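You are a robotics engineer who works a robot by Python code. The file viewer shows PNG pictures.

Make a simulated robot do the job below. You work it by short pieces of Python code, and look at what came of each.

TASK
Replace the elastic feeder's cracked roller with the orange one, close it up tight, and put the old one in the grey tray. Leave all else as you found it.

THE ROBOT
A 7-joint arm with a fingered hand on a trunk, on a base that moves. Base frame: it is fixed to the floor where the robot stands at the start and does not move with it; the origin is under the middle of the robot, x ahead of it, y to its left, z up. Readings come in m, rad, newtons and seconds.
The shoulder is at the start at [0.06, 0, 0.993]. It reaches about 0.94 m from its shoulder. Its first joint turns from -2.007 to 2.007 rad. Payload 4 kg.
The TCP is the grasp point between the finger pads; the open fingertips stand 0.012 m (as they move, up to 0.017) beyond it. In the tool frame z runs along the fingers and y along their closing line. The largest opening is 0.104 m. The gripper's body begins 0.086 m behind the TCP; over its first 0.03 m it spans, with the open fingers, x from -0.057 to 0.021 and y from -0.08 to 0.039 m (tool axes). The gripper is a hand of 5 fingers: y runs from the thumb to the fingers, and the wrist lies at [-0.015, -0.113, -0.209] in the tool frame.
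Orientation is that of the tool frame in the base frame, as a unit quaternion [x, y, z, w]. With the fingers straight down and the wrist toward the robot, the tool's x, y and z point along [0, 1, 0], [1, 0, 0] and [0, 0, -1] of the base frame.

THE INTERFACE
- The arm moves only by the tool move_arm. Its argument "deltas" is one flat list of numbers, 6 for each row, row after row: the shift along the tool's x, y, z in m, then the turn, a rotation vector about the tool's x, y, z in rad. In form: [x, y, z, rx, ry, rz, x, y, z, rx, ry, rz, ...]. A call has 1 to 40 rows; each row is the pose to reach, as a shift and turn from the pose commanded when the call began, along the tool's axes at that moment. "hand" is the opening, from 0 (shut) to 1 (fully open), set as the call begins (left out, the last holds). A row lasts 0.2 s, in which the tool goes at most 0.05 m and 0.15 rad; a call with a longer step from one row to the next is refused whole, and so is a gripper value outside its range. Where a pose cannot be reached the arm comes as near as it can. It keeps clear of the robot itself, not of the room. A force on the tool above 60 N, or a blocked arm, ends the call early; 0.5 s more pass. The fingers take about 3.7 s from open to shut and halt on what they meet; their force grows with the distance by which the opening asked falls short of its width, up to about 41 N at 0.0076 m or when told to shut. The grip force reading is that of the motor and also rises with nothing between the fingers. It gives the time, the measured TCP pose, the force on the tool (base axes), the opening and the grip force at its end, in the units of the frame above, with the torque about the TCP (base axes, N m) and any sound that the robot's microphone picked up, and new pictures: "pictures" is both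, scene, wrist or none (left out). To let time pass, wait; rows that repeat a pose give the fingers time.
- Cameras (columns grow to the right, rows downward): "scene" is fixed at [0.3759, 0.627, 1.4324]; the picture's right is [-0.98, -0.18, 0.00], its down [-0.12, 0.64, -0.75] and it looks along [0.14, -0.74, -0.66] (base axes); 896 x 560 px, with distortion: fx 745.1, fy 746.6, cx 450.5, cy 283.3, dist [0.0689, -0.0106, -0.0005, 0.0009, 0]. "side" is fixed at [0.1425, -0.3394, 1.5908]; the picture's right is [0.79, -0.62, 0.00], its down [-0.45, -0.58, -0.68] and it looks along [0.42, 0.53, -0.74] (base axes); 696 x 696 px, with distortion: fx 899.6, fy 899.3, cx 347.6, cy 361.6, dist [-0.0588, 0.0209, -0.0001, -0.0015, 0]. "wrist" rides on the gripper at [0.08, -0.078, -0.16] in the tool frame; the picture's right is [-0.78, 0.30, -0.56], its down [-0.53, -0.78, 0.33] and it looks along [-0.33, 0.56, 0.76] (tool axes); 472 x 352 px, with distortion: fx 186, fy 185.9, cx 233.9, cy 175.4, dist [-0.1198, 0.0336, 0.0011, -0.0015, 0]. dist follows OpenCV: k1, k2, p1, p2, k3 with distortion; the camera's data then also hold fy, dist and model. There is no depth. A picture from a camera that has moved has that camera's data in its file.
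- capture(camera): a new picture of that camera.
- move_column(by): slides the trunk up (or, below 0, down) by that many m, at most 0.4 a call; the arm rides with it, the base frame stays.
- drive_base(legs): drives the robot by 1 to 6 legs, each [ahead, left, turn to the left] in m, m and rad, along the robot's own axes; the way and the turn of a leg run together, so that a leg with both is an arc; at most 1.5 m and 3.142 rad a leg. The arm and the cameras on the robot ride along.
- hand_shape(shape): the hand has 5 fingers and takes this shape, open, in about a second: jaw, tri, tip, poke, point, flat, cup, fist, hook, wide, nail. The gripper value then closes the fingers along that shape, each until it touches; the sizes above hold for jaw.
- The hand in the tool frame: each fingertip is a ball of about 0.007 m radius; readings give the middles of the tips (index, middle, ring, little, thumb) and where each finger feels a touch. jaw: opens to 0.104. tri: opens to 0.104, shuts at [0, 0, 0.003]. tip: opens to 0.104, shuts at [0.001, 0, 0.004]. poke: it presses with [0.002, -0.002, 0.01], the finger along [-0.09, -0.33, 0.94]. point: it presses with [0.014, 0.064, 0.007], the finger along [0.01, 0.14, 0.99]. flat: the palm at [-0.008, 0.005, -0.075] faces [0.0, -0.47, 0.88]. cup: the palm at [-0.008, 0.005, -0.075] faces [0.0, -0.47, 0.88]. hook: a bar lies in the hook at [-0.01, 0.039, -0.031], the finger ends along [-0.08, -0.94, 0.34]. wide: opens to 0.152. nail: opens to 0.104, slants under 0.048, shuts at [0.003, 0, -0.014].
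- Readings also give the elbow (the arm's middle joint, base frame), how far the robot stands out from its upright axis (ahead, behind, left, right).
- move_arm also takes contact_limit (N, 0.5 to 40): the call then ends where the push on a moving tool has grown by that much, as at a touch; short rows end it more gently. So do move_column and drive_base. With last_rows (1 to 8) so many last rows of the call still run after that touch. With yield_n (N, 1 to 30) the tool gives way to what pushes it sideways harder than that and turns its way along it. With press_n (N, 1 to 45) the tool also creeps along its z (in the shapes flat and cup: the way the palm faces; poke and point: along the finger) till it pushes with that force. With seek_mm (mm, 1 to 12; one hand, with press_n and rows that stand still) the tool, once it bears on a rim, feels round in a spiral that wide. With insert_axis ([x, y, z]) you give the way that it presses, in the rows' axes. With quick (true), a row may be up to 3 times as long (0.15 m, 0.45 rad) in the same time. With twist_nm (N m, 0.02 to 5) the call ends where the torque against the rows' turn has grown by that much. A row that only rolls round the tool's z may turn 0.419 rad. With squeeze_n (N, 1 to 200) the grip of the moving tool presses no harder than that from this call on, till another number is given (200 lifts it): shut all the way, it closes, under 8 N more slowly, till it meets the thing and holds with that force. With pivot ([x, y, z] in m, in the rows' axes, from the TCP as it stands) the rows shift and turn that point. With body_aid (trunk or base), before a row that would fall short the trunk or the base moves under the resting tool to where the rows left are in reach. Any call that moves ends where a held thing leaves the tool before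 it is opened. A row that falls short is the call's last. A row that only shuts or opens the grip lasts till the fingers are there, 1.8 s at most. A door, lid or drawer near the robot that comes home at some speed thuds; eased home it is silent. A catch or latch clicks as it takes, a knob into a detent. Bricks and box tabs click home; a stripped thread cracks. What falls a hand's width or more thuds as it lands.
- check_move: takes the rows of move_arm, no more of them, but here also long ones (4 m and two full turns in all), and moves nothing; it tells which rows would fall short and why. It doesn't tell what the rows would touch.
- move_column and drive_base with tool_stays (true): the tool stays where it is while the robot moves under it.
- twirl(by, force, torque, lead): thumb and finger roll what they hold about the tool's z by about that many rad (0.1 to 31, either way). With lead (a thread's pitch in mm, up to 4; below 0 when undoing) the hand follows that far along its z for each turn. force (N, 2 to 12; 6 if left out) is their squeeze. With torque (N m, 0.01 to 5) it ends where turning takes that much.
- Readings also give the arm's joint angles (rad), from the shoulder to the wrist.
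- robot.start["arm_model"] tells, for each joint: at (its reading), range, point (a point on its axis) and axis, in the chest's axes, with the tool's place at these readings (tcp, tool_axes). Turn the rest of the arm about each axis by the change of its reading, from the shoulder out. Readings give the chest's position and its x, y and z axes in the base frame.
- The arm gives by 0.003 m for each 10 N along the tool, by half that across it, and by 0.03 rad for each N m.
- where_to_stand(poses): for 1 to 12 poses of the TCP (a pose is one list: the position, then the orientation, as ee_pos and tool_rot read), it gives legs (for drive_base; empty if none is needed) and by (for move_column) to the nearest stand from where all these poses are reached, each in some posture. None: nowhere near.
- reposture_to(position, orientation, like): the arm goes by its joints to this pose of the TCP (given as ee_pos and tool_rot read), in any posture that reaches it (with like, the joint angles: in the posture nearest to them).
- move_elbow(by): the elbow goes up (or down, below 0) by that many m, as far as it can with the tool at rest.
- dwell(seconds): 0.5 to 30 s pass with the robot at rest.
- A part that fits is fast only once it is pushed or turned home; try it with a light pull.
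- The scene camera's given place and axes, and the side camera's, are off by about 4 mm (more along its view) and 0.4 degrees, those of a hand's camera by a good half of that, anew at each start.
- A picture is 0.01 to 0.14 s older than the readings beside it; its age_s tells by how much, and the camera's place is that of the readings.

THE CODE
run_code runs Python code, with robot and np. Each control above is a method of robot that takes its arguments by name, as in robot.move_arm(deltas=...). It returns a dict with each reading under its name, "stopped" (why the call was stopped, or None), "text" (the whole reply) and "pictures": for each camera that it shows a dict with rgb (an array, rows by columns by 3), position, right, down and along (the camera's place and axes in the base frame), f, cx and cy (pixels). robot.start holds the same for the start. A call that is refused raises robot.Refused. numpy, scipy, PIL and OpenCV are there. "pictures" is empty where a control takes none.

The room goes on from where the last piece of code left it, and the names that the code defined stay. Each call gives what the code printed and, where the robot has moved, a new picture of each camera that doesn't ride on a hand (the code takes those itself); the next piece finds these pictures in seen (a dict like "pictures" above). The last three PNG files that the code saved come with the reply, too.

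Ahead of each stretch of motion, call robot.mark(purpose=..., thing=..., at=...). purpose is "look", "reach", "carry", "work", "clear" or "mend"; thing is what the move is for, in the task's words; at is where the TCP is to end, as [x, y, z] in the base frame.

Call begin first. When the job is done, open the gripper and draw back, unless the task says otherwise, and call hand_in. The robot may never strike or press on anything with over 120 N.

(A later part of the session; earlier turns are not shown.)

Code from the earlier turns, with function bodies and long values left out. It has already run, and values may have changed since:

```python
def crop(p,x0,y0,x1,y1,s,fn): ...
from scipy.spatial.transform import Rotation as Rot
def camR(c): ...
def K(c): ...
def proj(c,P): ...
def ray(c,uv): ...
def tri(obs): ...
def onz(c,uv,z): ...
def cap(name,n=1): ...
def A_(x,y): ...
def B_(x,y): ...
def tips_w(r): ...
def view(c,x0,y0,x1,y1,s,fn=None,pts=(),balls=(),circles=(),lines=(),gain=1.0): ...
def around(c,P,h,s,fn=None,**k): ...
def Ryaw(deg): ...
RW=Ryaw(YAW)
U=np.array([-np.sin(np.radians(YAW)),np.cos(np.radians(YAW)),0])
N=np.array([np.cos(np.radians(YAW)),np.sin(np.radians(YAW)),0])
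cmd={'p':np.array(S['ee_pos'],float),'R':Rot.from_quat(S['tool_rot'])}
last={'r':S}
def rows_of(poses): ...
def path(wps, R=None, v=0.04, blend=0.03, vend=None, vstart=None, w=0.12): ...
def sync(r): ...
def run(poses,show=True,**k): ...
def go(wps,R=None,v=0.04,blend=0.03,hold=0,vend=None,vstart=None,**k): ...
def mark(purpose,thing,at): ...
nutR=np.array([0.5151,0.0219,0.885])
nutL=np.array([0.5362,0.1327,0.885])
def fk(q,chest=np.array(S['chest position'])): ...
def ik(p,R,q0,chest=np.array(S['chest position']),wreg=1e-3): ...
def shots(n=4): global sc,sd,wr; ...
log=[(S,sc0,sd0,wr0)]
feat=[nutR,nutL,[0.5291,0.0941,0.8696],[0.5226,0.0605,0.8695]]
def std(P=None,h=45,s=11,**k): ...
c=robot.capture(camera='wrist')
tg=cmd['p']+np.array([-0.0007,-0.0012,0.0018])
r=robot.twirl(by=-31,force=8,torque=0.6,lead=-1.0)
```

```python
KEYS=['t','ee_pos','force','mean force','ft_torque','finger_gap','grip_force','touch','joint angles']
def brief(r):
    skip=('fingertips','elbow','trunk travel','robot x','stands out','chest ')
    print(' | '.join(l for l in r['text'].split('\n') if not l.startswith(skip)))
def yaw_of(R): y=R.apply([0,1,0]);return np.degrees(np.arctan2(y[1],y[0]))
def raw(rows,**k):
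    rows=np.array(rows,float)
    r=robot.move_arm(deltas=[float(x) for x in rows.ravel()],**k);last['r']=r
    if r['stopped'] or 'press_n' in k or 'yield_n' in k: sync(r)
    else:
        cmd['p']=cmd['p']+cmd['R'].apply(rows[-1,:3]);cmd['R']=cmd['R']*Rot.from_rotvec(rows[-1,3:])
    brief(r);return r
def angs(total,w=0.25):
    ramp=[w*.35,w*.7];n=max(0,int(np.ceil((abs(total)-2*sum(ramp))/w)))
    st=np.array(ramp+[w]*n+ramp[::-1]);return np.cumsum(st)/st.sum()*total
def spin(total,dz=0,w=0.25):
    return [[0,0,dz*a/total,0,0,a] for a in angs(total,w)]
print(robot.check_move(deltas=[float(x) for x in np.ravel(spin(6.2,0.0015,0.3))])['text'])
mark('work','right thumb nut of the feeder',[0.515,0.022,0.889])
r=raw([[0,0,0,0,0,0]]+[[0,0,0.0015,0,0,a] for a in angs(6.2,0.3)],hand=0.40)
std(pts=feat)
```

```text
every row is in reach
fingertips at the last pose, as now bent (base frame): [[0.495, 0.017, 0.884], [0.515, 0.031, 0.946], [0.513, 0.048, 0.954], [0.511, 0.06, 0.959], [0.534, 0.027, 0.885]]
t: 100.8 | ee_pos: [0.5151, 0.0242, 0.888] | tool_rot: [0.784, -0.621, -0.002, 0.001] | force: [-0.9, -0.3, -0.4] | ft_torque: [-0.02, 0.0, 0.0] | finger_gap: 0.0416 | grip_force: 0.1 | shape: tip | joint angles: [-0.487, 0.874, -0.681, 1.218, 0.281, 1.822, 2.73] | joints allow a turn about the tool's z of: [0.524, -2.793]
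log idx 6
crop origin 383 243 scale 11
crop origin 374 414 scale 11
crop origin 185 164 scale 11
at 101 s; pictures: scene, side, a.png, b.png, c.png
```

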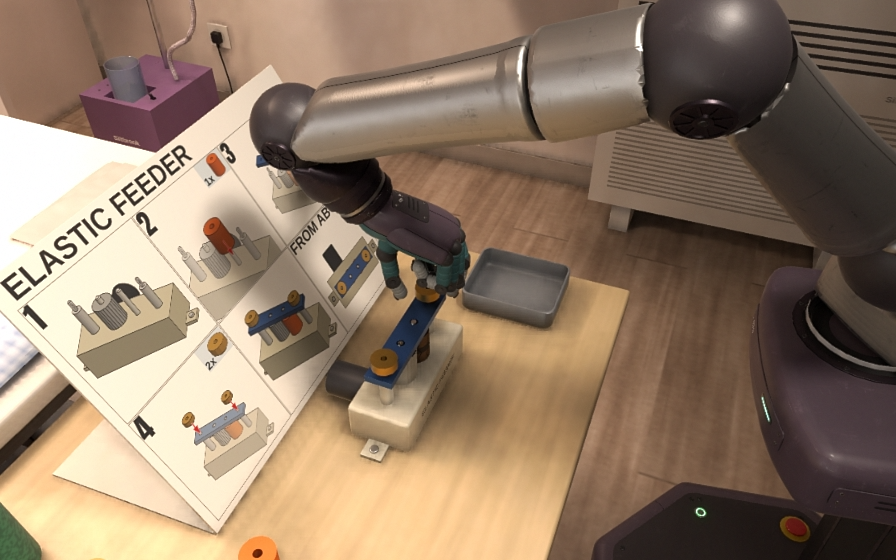

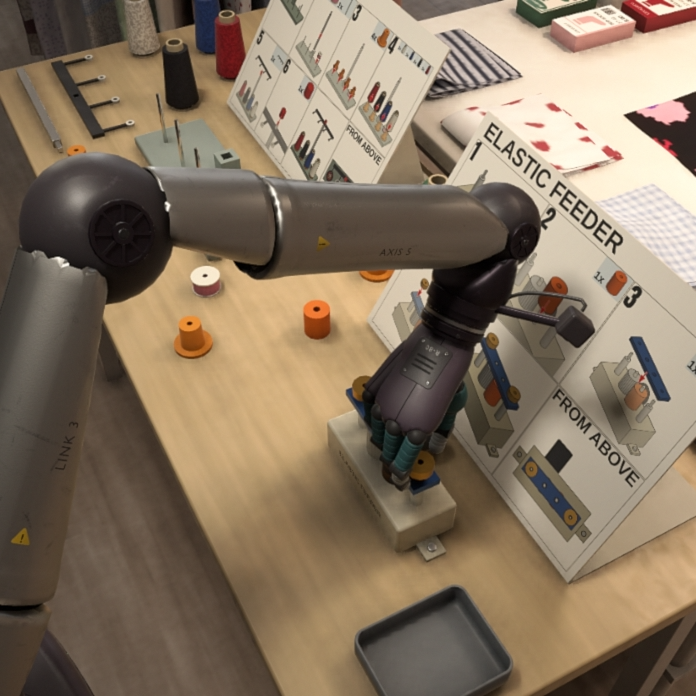

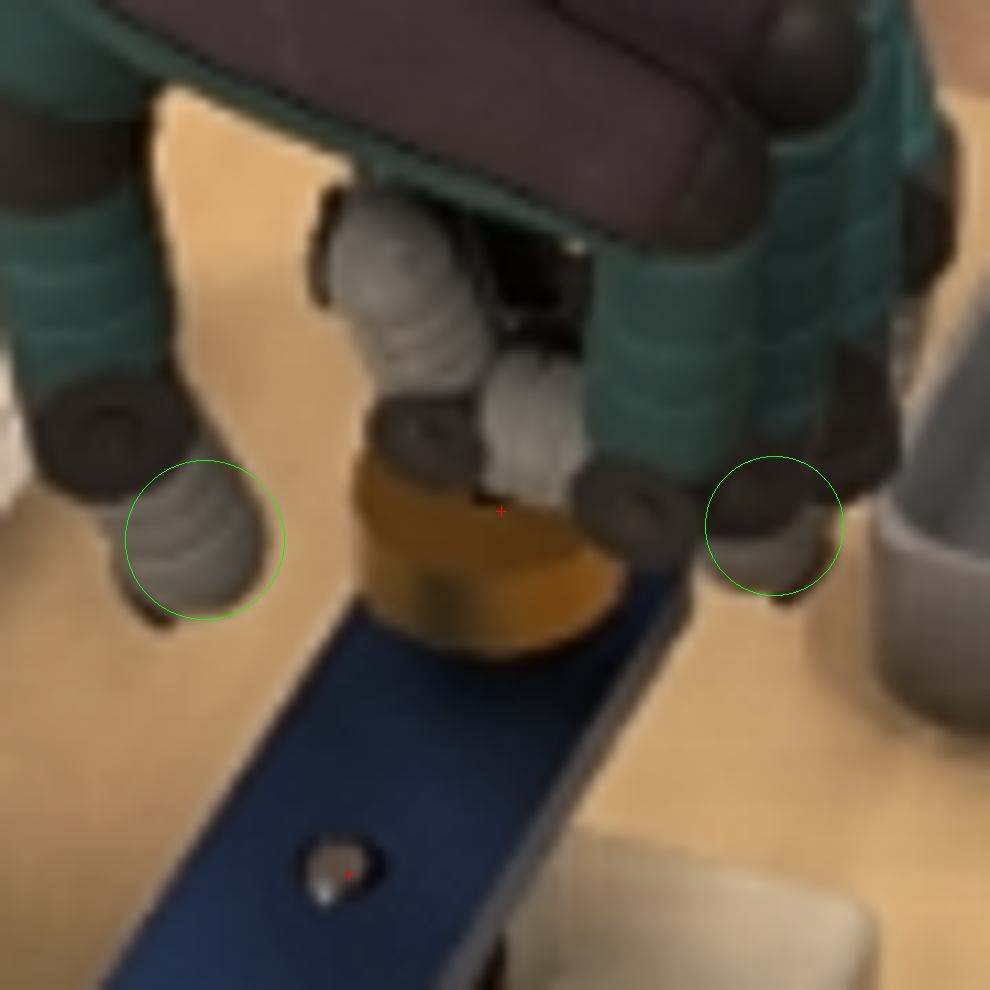

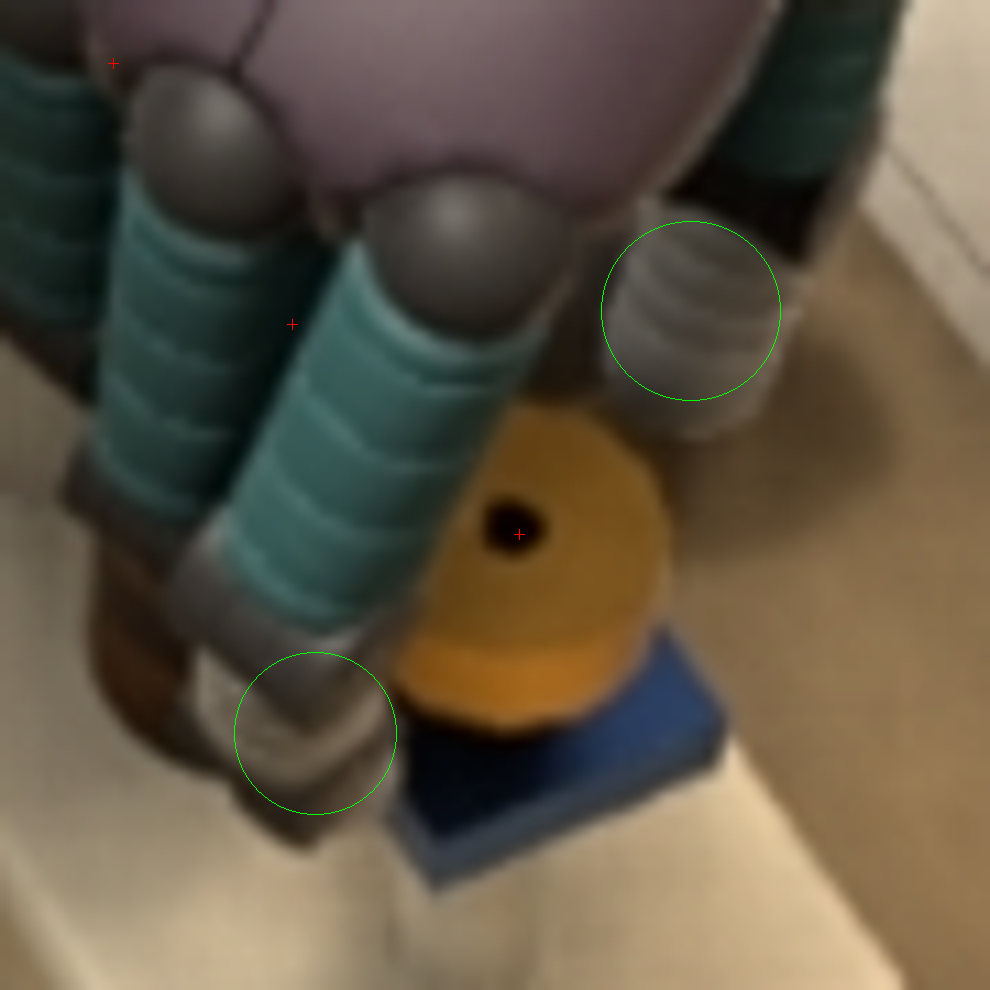

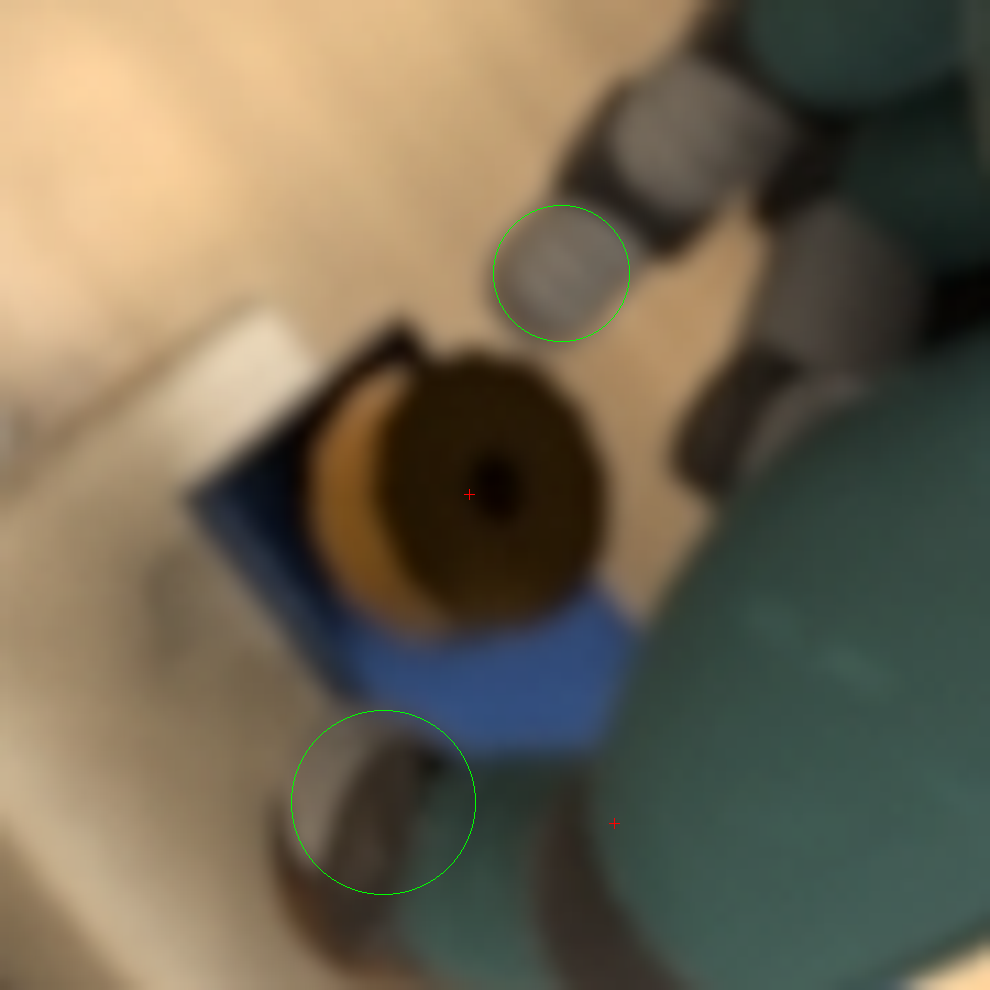

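```python
def chk(rows):
    t=robot.check_move(deltas=[float(x) for x in np.ravel(rows)])['text'].split('\n')[0];return t
for tot in (-2.7,-3.5,-4.5,-6.2):
    for w in (0.2,0.3):
        print(tot,w,chk(spin(tot,-0.001,w)))
q=np.array(last['r']['joint angles']);p=cmd['p']
for a in np.arange(0,-6.3,-0.1):
    q,e=ik(p,cmd['R']*Rot.from_rotvec([0,0,a]),q)
    if round(a*10)%3==0: print(round(a,1),q.round(2),round(e,4))
```

```text
-2.7 0.2 every row is in reach
-2.7 0.3 every row is in reach
-3.5 0.2 every row is in reach
-3.5 0.3 every row is in reach
-4.5 0.2 every row is in reach
-4.5 0.3 every row is in reach
-6.2 0.2 every row is in reach
-6.2 0.3 every row is in reach
0.0 [-0.49  0.88 -0.68  1.22  0.28  1.82  2.73] 0.0
-0.3 [-0.55  0.84 -0.66  1.28  0.13  1.72  2.52] 0.0
-0.6 [-0.61  0.78 -0.64  1.37 -0.02  1.58  2.33] 0.0
-0.9 [-0.67  0.71 -0.61  1.48 -0.15  1.41  2.17] 0.0
-1.2 [-0.72  0.62 -0.59  1.61 -0.29  1.23  2.01] 0.0
-1.5 [-0.74  0.53 -0.58  1.73 -0.42  1.04  1.87] 0.0
-1.8 [-0.75  0.44 -0.56  1.85 -0.54  0.83  1.71] 0.0
-2.1 [-0.71  0.36 -0.54  1.96 -0.65  0.62  1.53] 0.0
-2.4 [-0.6   0.29 -0.48  2.03 -0.68  0.41  1.25] 0.0
-2.7 [-0.3   0.24 -0.24  2.07 -0.51  0.24  0.76] 0.0
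-3.0 [ 0.36  0.26  0.39  2.07 -0.15  0.19  0.04] 0.0
-3.3 [ 0.85  0.4   0.89  2.02 -0.05  0.27 -0.45] 0.0
-3.6 [ 1.02  0.58  1.09  1.94 -0.1   0.43 -0.75] 0.0
-3.9 [ 1.06  0.74  1.18  1.84 -0.16  0.64 -0.99] 0.0
-4.2 [ 1.02  0.87  1.22  1.71 -0.22  0.87 -1.21] 0.0
-4.5 [ 0.95  0.96  1.24  1.59 -0.27  1.1  -1.41] 0.0
-4.8 [ 0.86  1.04  1.26  1.46 -0.32  1.32 -1.6 ] 0.0
-5.1 [ 0.77  1.09  1.26  1.35 -0.39  1.53 -1.8 ] 0.0
-5.4 [ 0.67  1.13  1.27  1.27 -0.46  1.72 -2.  ] 0.0
-5.7 [ 0.59  1.15  1.27  1.21 -0.56  1.87 -2.21] 0.0
-6.0 [ 0.52  1.16  1.28  1.2  -0.68  1.98 -2.44] 0.0
at 101 s; pictures: scene, side
```

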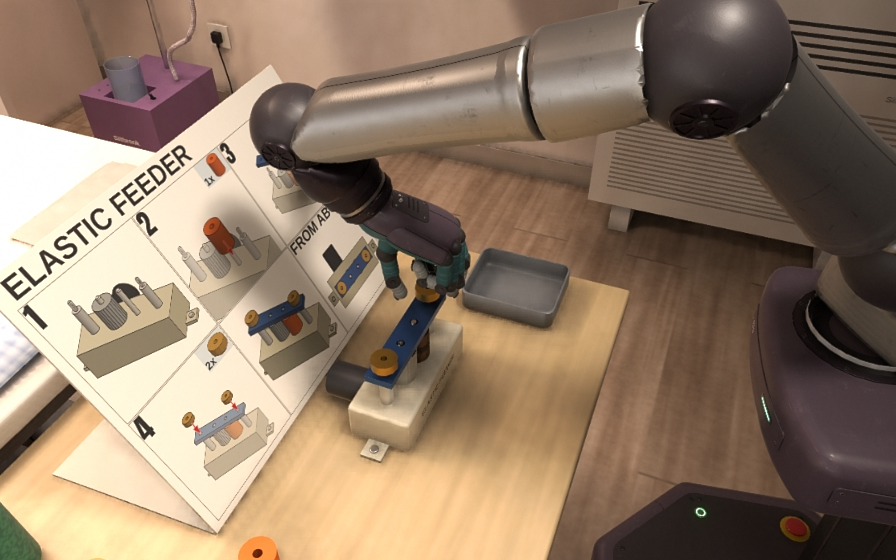

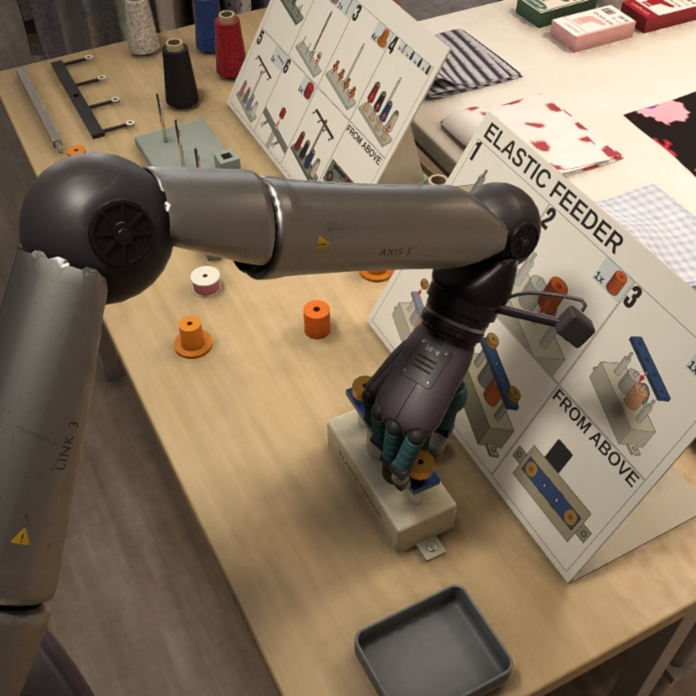

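```python
def angs2(y0,total,wmax=0.28,wmin=0.13):
    # y0: unwrapped yaw (rad) at start; tool turn a gives yaw y0-a; slow near yaw 0 where the joints run fast
    g=np.linspace(0,abs(total),600);yw=y0-np.sign(total)*g
    v=wmin+(wmax-wmin)*np.clip((np.abs(yw-0.1)-0.35)/0.7,0,1)
    v=np.minimum(v,np.minimum(np.sqrt(.06**2+.2*g),np.sqrt(.06**2+.2*(g[-1]-g))))
    T=np.r_[0,np.cumsum(np.diff(g)/v[1:])];n=int(np.ceil(T[-1]))
    return np.sign(total)*np.interp(np.arange(1,n+1)/n*T[-1],T,g)
yw=np.radians(yaw_of(cmd['R']));print(yw)
mark('work','right thumb nut of the feeder',[0.515,0.022,0.891])
r=raw([[0]*6],hand=0.0,squeeze_n=7)
A=angs2(yw,-6.1);print(len(A))
rows=[[0,0,0.001*a/6.28,0,0,a] for a in A]
rows+= [[0,0,-0.003,0,0,A[-1]]]*4
print(chk(rows))
r=raw(rows);yw+=6.1
std(pts=feat)
```

```text
-2.908337519562178
t: 102.7 | ee_pos: [0.5149, 0.0244, 0.8878] | tool_rot: [0.784, -0.62, -0.003, 0.001] | force: [0.4, 0.7, 0.8] | mean force: [-0.32, -0.1, 0.08] | ft_torque: [0.02, 0.01, -0.03] | finger_gap: 0.0229 | grip_force: 7.0 | shape: tip | touch: [[0.0012, 0.0141, 0.004], -, -, -, [-0.0003, -0.0116, 0.0029]] | joint angles: [-0.485, 0.874, -0.679, 1.22, 0.281, 1.822, 2.728] | joints allow a turn about the tool's z of: [0.524, -2.793]
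29
every row is in reach
t: 109.5 | ee_pos: [0.5148, 0.0231, 0.8881] | tool_rot: [0.723, -0.691, -0.003, -0.003] | force: [-0.9, -1.4, -3.7] | mean force: [-0.66, -0.47, -3.05] | ft_torque: [0.02, 0.0, -0.02] | finger_gap: 0.0221 | grip_force: 7.1 | shape: tip | touch: [[0.0006, 0.0142, 0.0042], -, -, -, [0.0001, -0.0132, 0.0027]] | joint angles: [0.499, 1.112, 1.216, 1.204, -0.665, 1.984, -2.553] | joints allow a turn about the tool's z of: [3.142, -0.524]
log idx 7
crop origin 383 243 scale 11
crop origin 375 415 scale 11
crop origin 187 166 scale 11
at 109 s; pictures: scene, side, a.png, b.png, c.png
```

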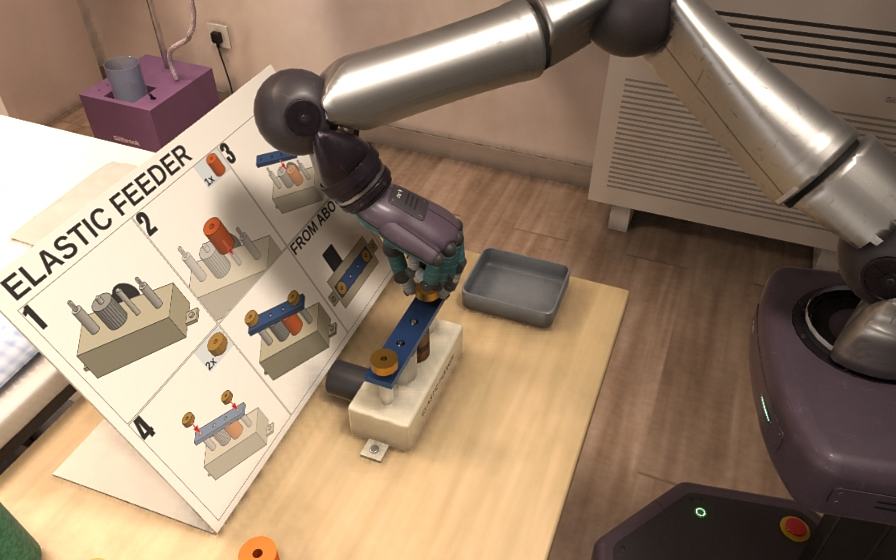

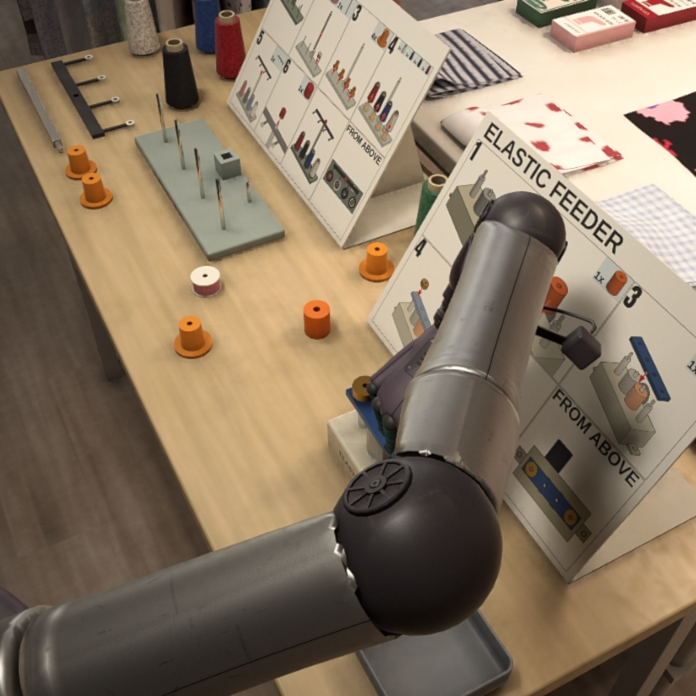

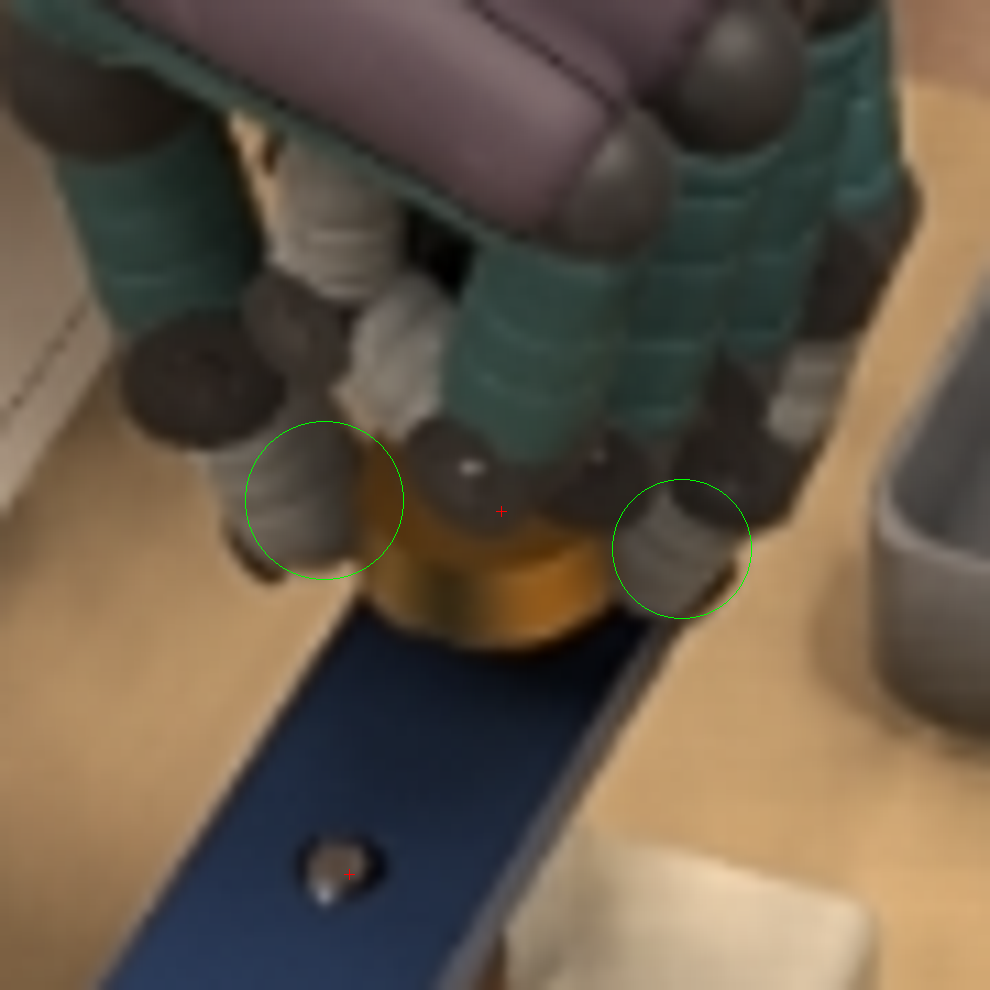

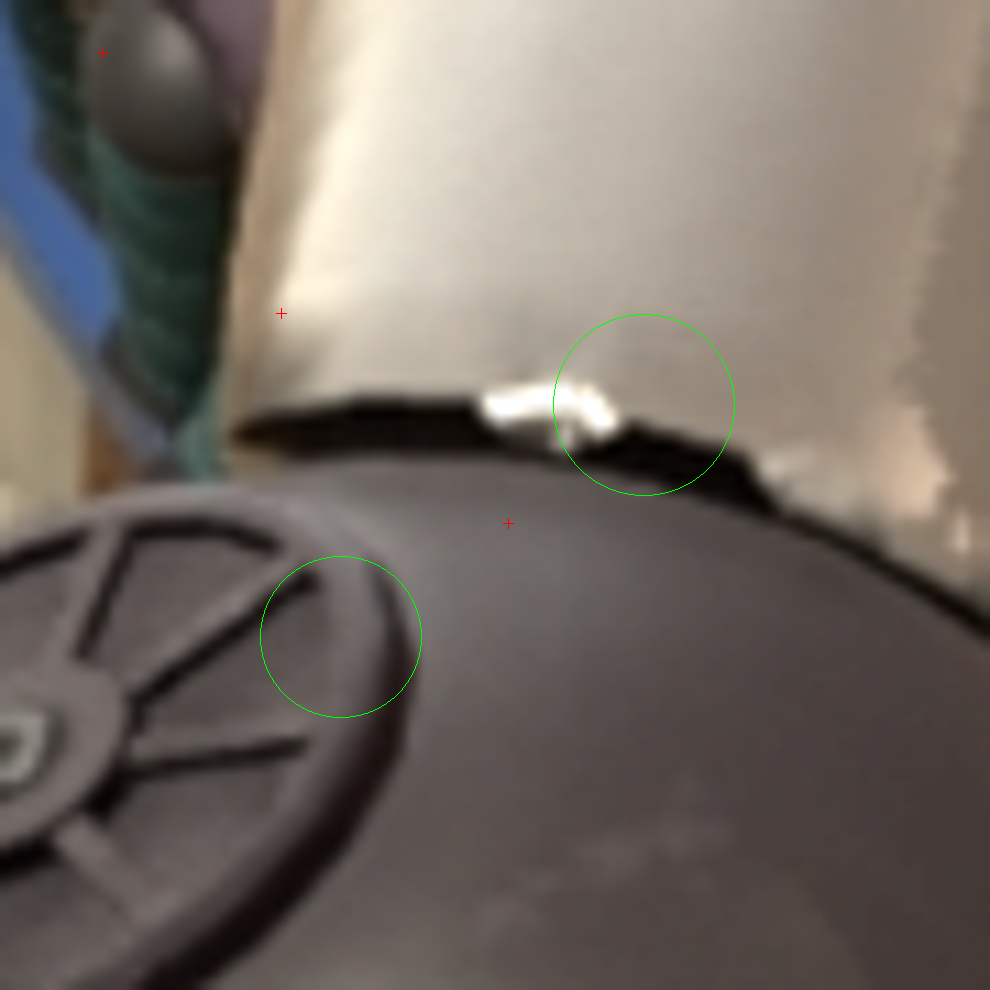

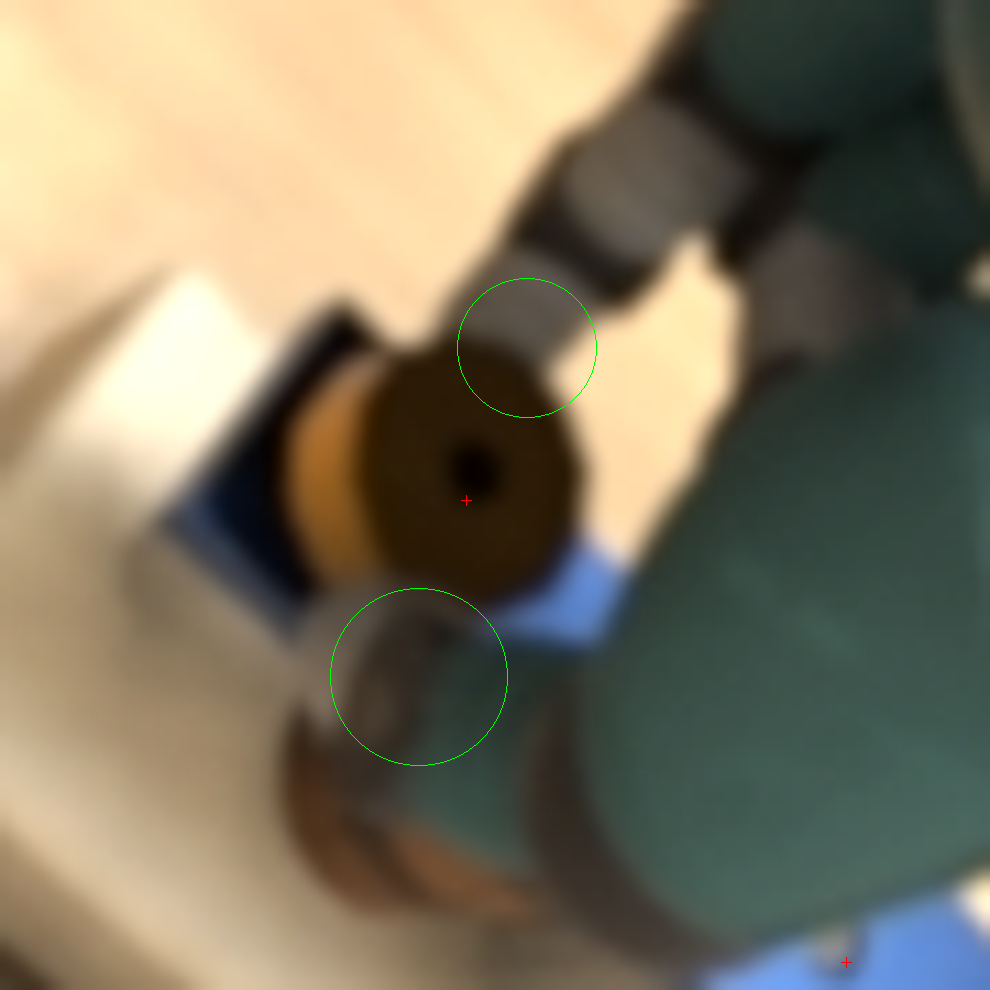

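```python
def undo_stroke(total=6.1,back=6.1):
    global yw
    if back:
        raw([[0,0,0.002,0,0,0]]*2+[[0,0,0.002,0,0,a] for a in angs2(yw,back,0.34,0.17)],hand=0.37);yw-=back
        assert not last['r']['stopped']
    r=raw([[0]*6],hand=0.0,squeeze_n=7)
    assert 0.019<r['finger_gap']<0.028
    A=angs2(yw,-total)
    r=raw([[0,0,0.001*a/6.28,0,0,a] for a in A]+[[0,0,-0.002-0.001*total/6.28,0,0,A[-1]]]*4);yw+=total
    assert not r['stopped']
    return r
for i in range(2):
    mark('work','right thumb nut of the feeder',cmd['p']+[0,0,.001])
    r=undo_stroke()
    if r['mean force'][2]>-1.3: print('FREE');break
std(pts=feat)
```

```text
t: 115.3 | ee_pos: [0.515, 0.023, 0.8893] | tool_rot: [0.785, -0.619, -0.001, -0.002] | force: [-0.3, 0.7, 0.4] | ft_torque: [0.0, -0.02, -0.01] | finger_gap: 0.038 | grip_force: 0.1 | shape: tip | joint angles: [-0.508, 0.881, -0.719, 1.222, 0.302, 1.822, 2.71] | joints allow a turn about the tool's z of: [0.524, -2.793]
t: 116.9 | ee_pos: [0.5143, 0.025, 0.8883] | tool_rot: [0.785, -0.619, -0.001, -0.002] | force: [-3.0, 0.3, -1.0] | mean force: [-1.33, 0.01, -0.03] | ft_torque: [0.02, 0.02, -0.04] | finger_gap: 0.0229 | grip_force: 6.9 | shape: tip | touch: [[0.0004, 0.0156, 0.0035], -, -, -, [-0.0002, -0.0131, 0.003]] | joint angles: [-0.506, 0.881, -0.719, 1.222, 0.304, 1.824, 2.709] | joints allow a turn about the tool's z of: [0.524, -2.793]
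t: 123.7 | ee_pos: [0.5148, 0.0216, 0.8915] | tool_rot: [0.725, -0.689, -0.003, 0.0] | force: [-2.2, -0.9, -0.9] | mean force: [-1.39, -0.1, -0.91] | ft_torque: [0.01, 0.02, -0.02] | finger_gap: 0.0236 | grip_force: 3.0 | shape: tip | touch: [[0.0007, 0.0132, 0.0036], -, -, -, [-0.0016, -0.0132, 0.0025]] | joint angles: [0.48, 1.077, 1.155, 1.199, -0.625, 1.97, -2.592] | joints allow a turn about the tool's z of: [3.142, -0.524]
FREE
log idx 8
crop origin 383 239 scale 11
crop origin 376 414 scale 11
crop origin 186 164 scale 11
at 124 s; pictures: scene, side, a.png, b.png, c.png
```

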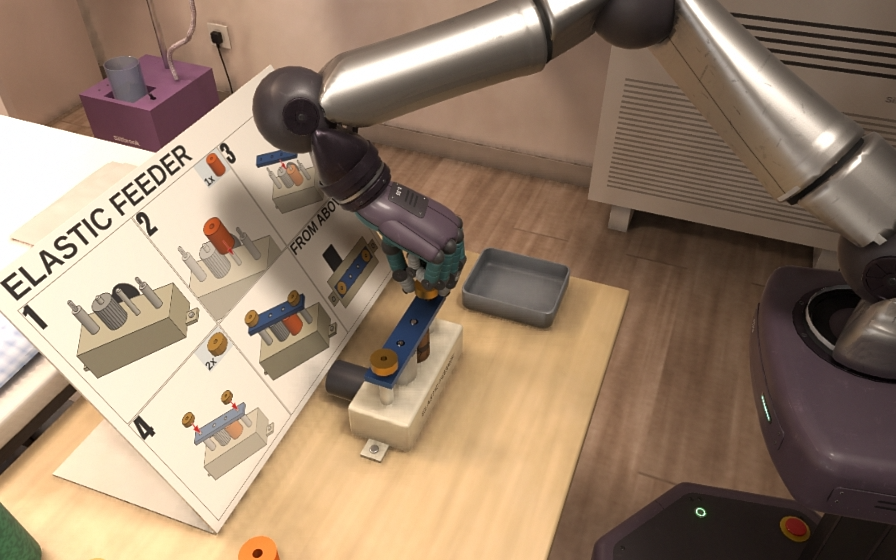

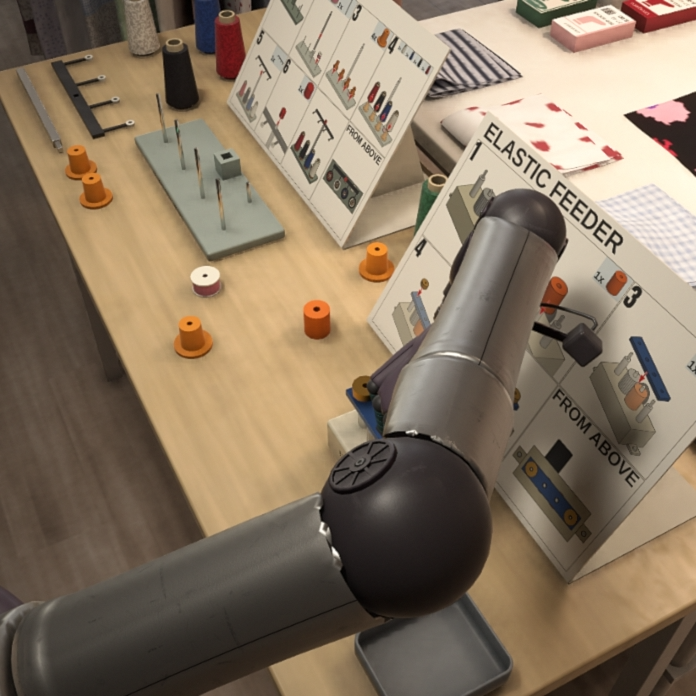

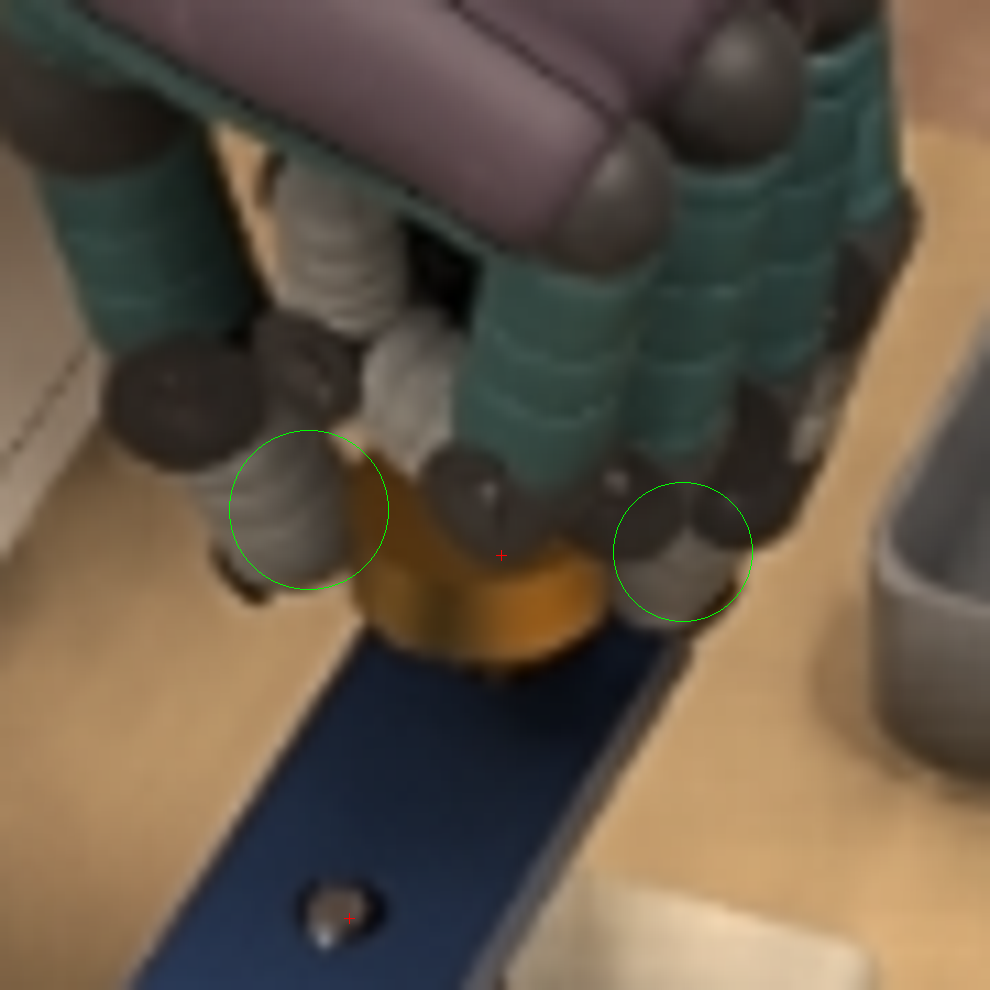

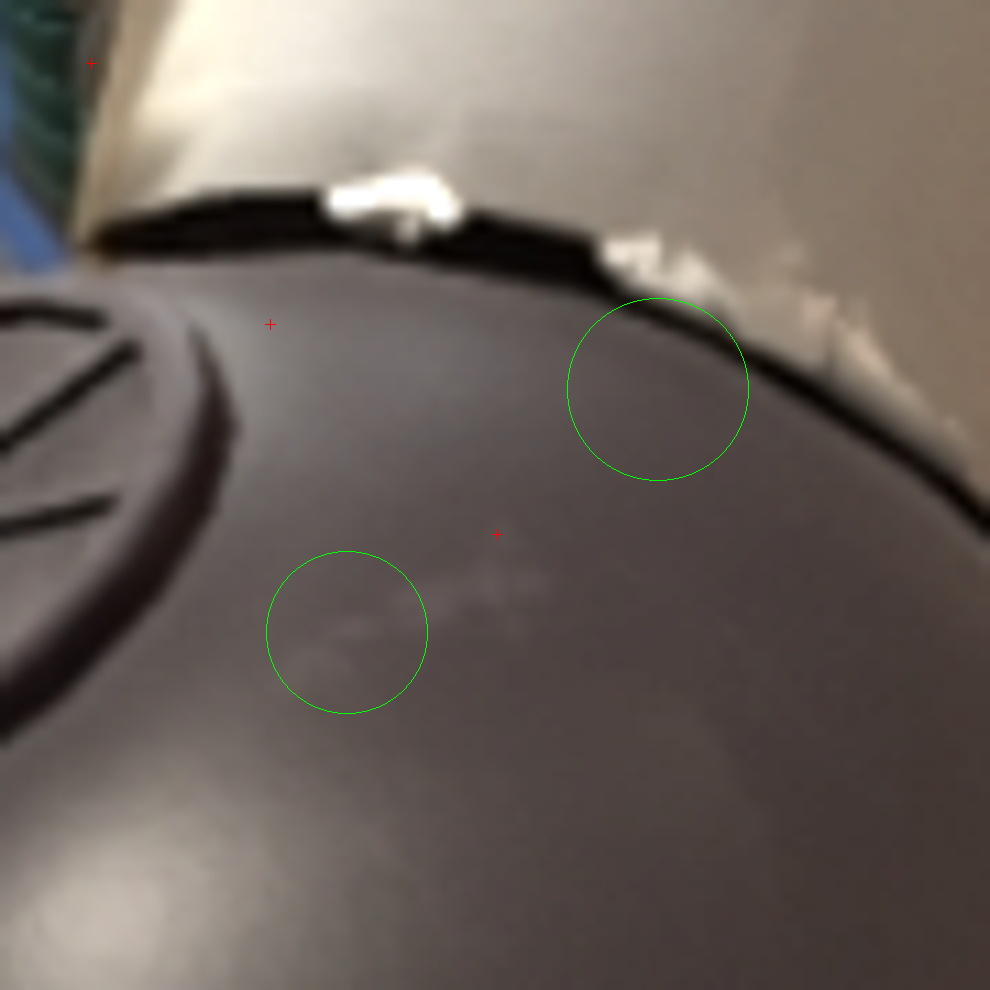

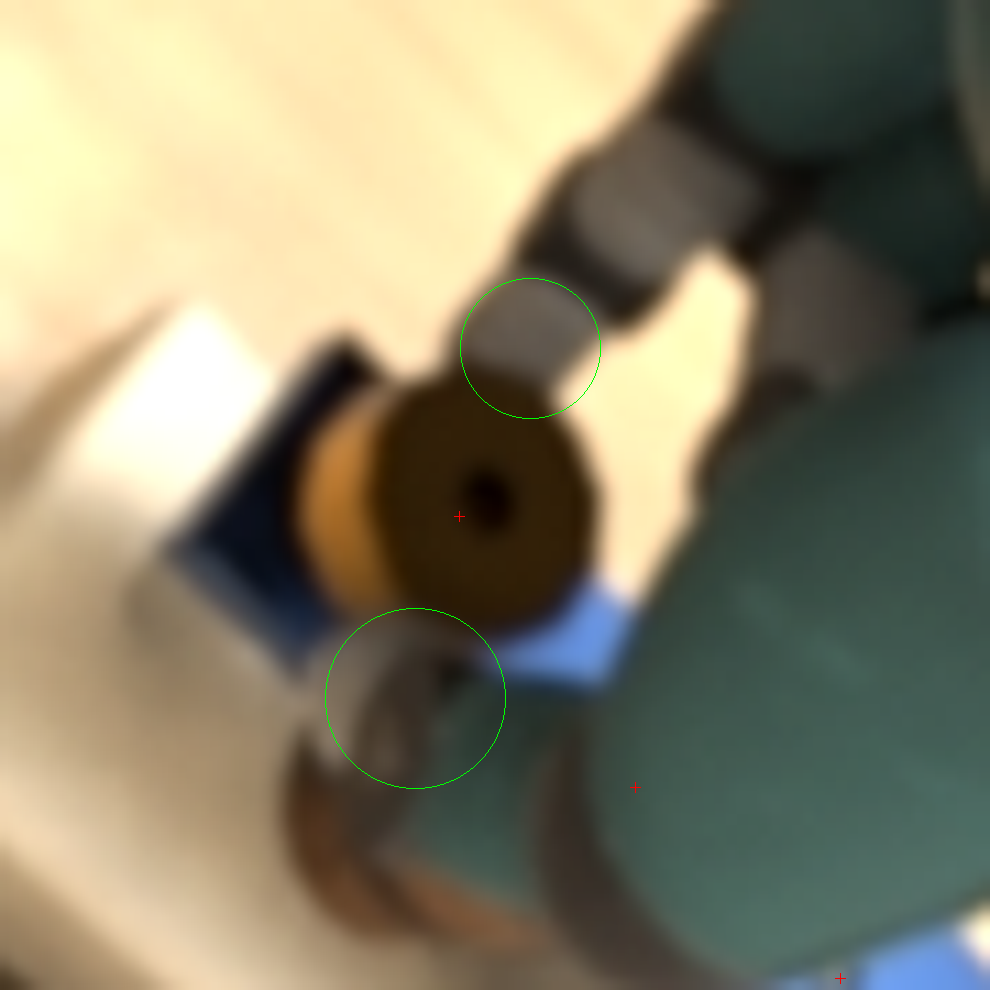

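```python
axisR=cmd['p'].copy();print(axisR)
C=(nutR+nutL)/2
park=np.array([*(C-0.105*N)[:2],0.7775]);spotR=park-0.05*U;spotL=park+0.05*U
mark('carry','right thumb nut of the feeder',spotR+[0,0,.016])
r=go([cmd['p']+[-0.0005,0,0.025]],v=0.005,vstart=0.002,contact_limit=4,show=False);brief(r)
std(pts=feat)
```

```text
[0.51450105 0.02298606 0.8919713 ]
t: 125.6 | ee_pos: [0.5154, 0.0232, 0.9164] | tool_rot: [0.724, -0.689, -0.002, -0.001] | force: [-0.8, 0.0, -0.1] | ft_torque: [-0.02, 0.04, 0.01] | finger_gap: 0.0237 | grip_force: 3.0 | shape: tip | touch: [[0.0007, 0.0131, 0.0039], -, -, -, [-0.0009, -0.0133, 0.0027]] | joint angles: [0.473, 1.045, 1.166, 1.169, -0.602, 2.016, -2.592] | joints allow a turn about the tool's z of: [2.967, -0.349]
log idx 9
crop origin 382 223 scale 11
crop origin 377 396 scale 11
crop origin 186 164 scale 11
at 126 s; pictures: scene, side, a.png, b.png, c.png
```

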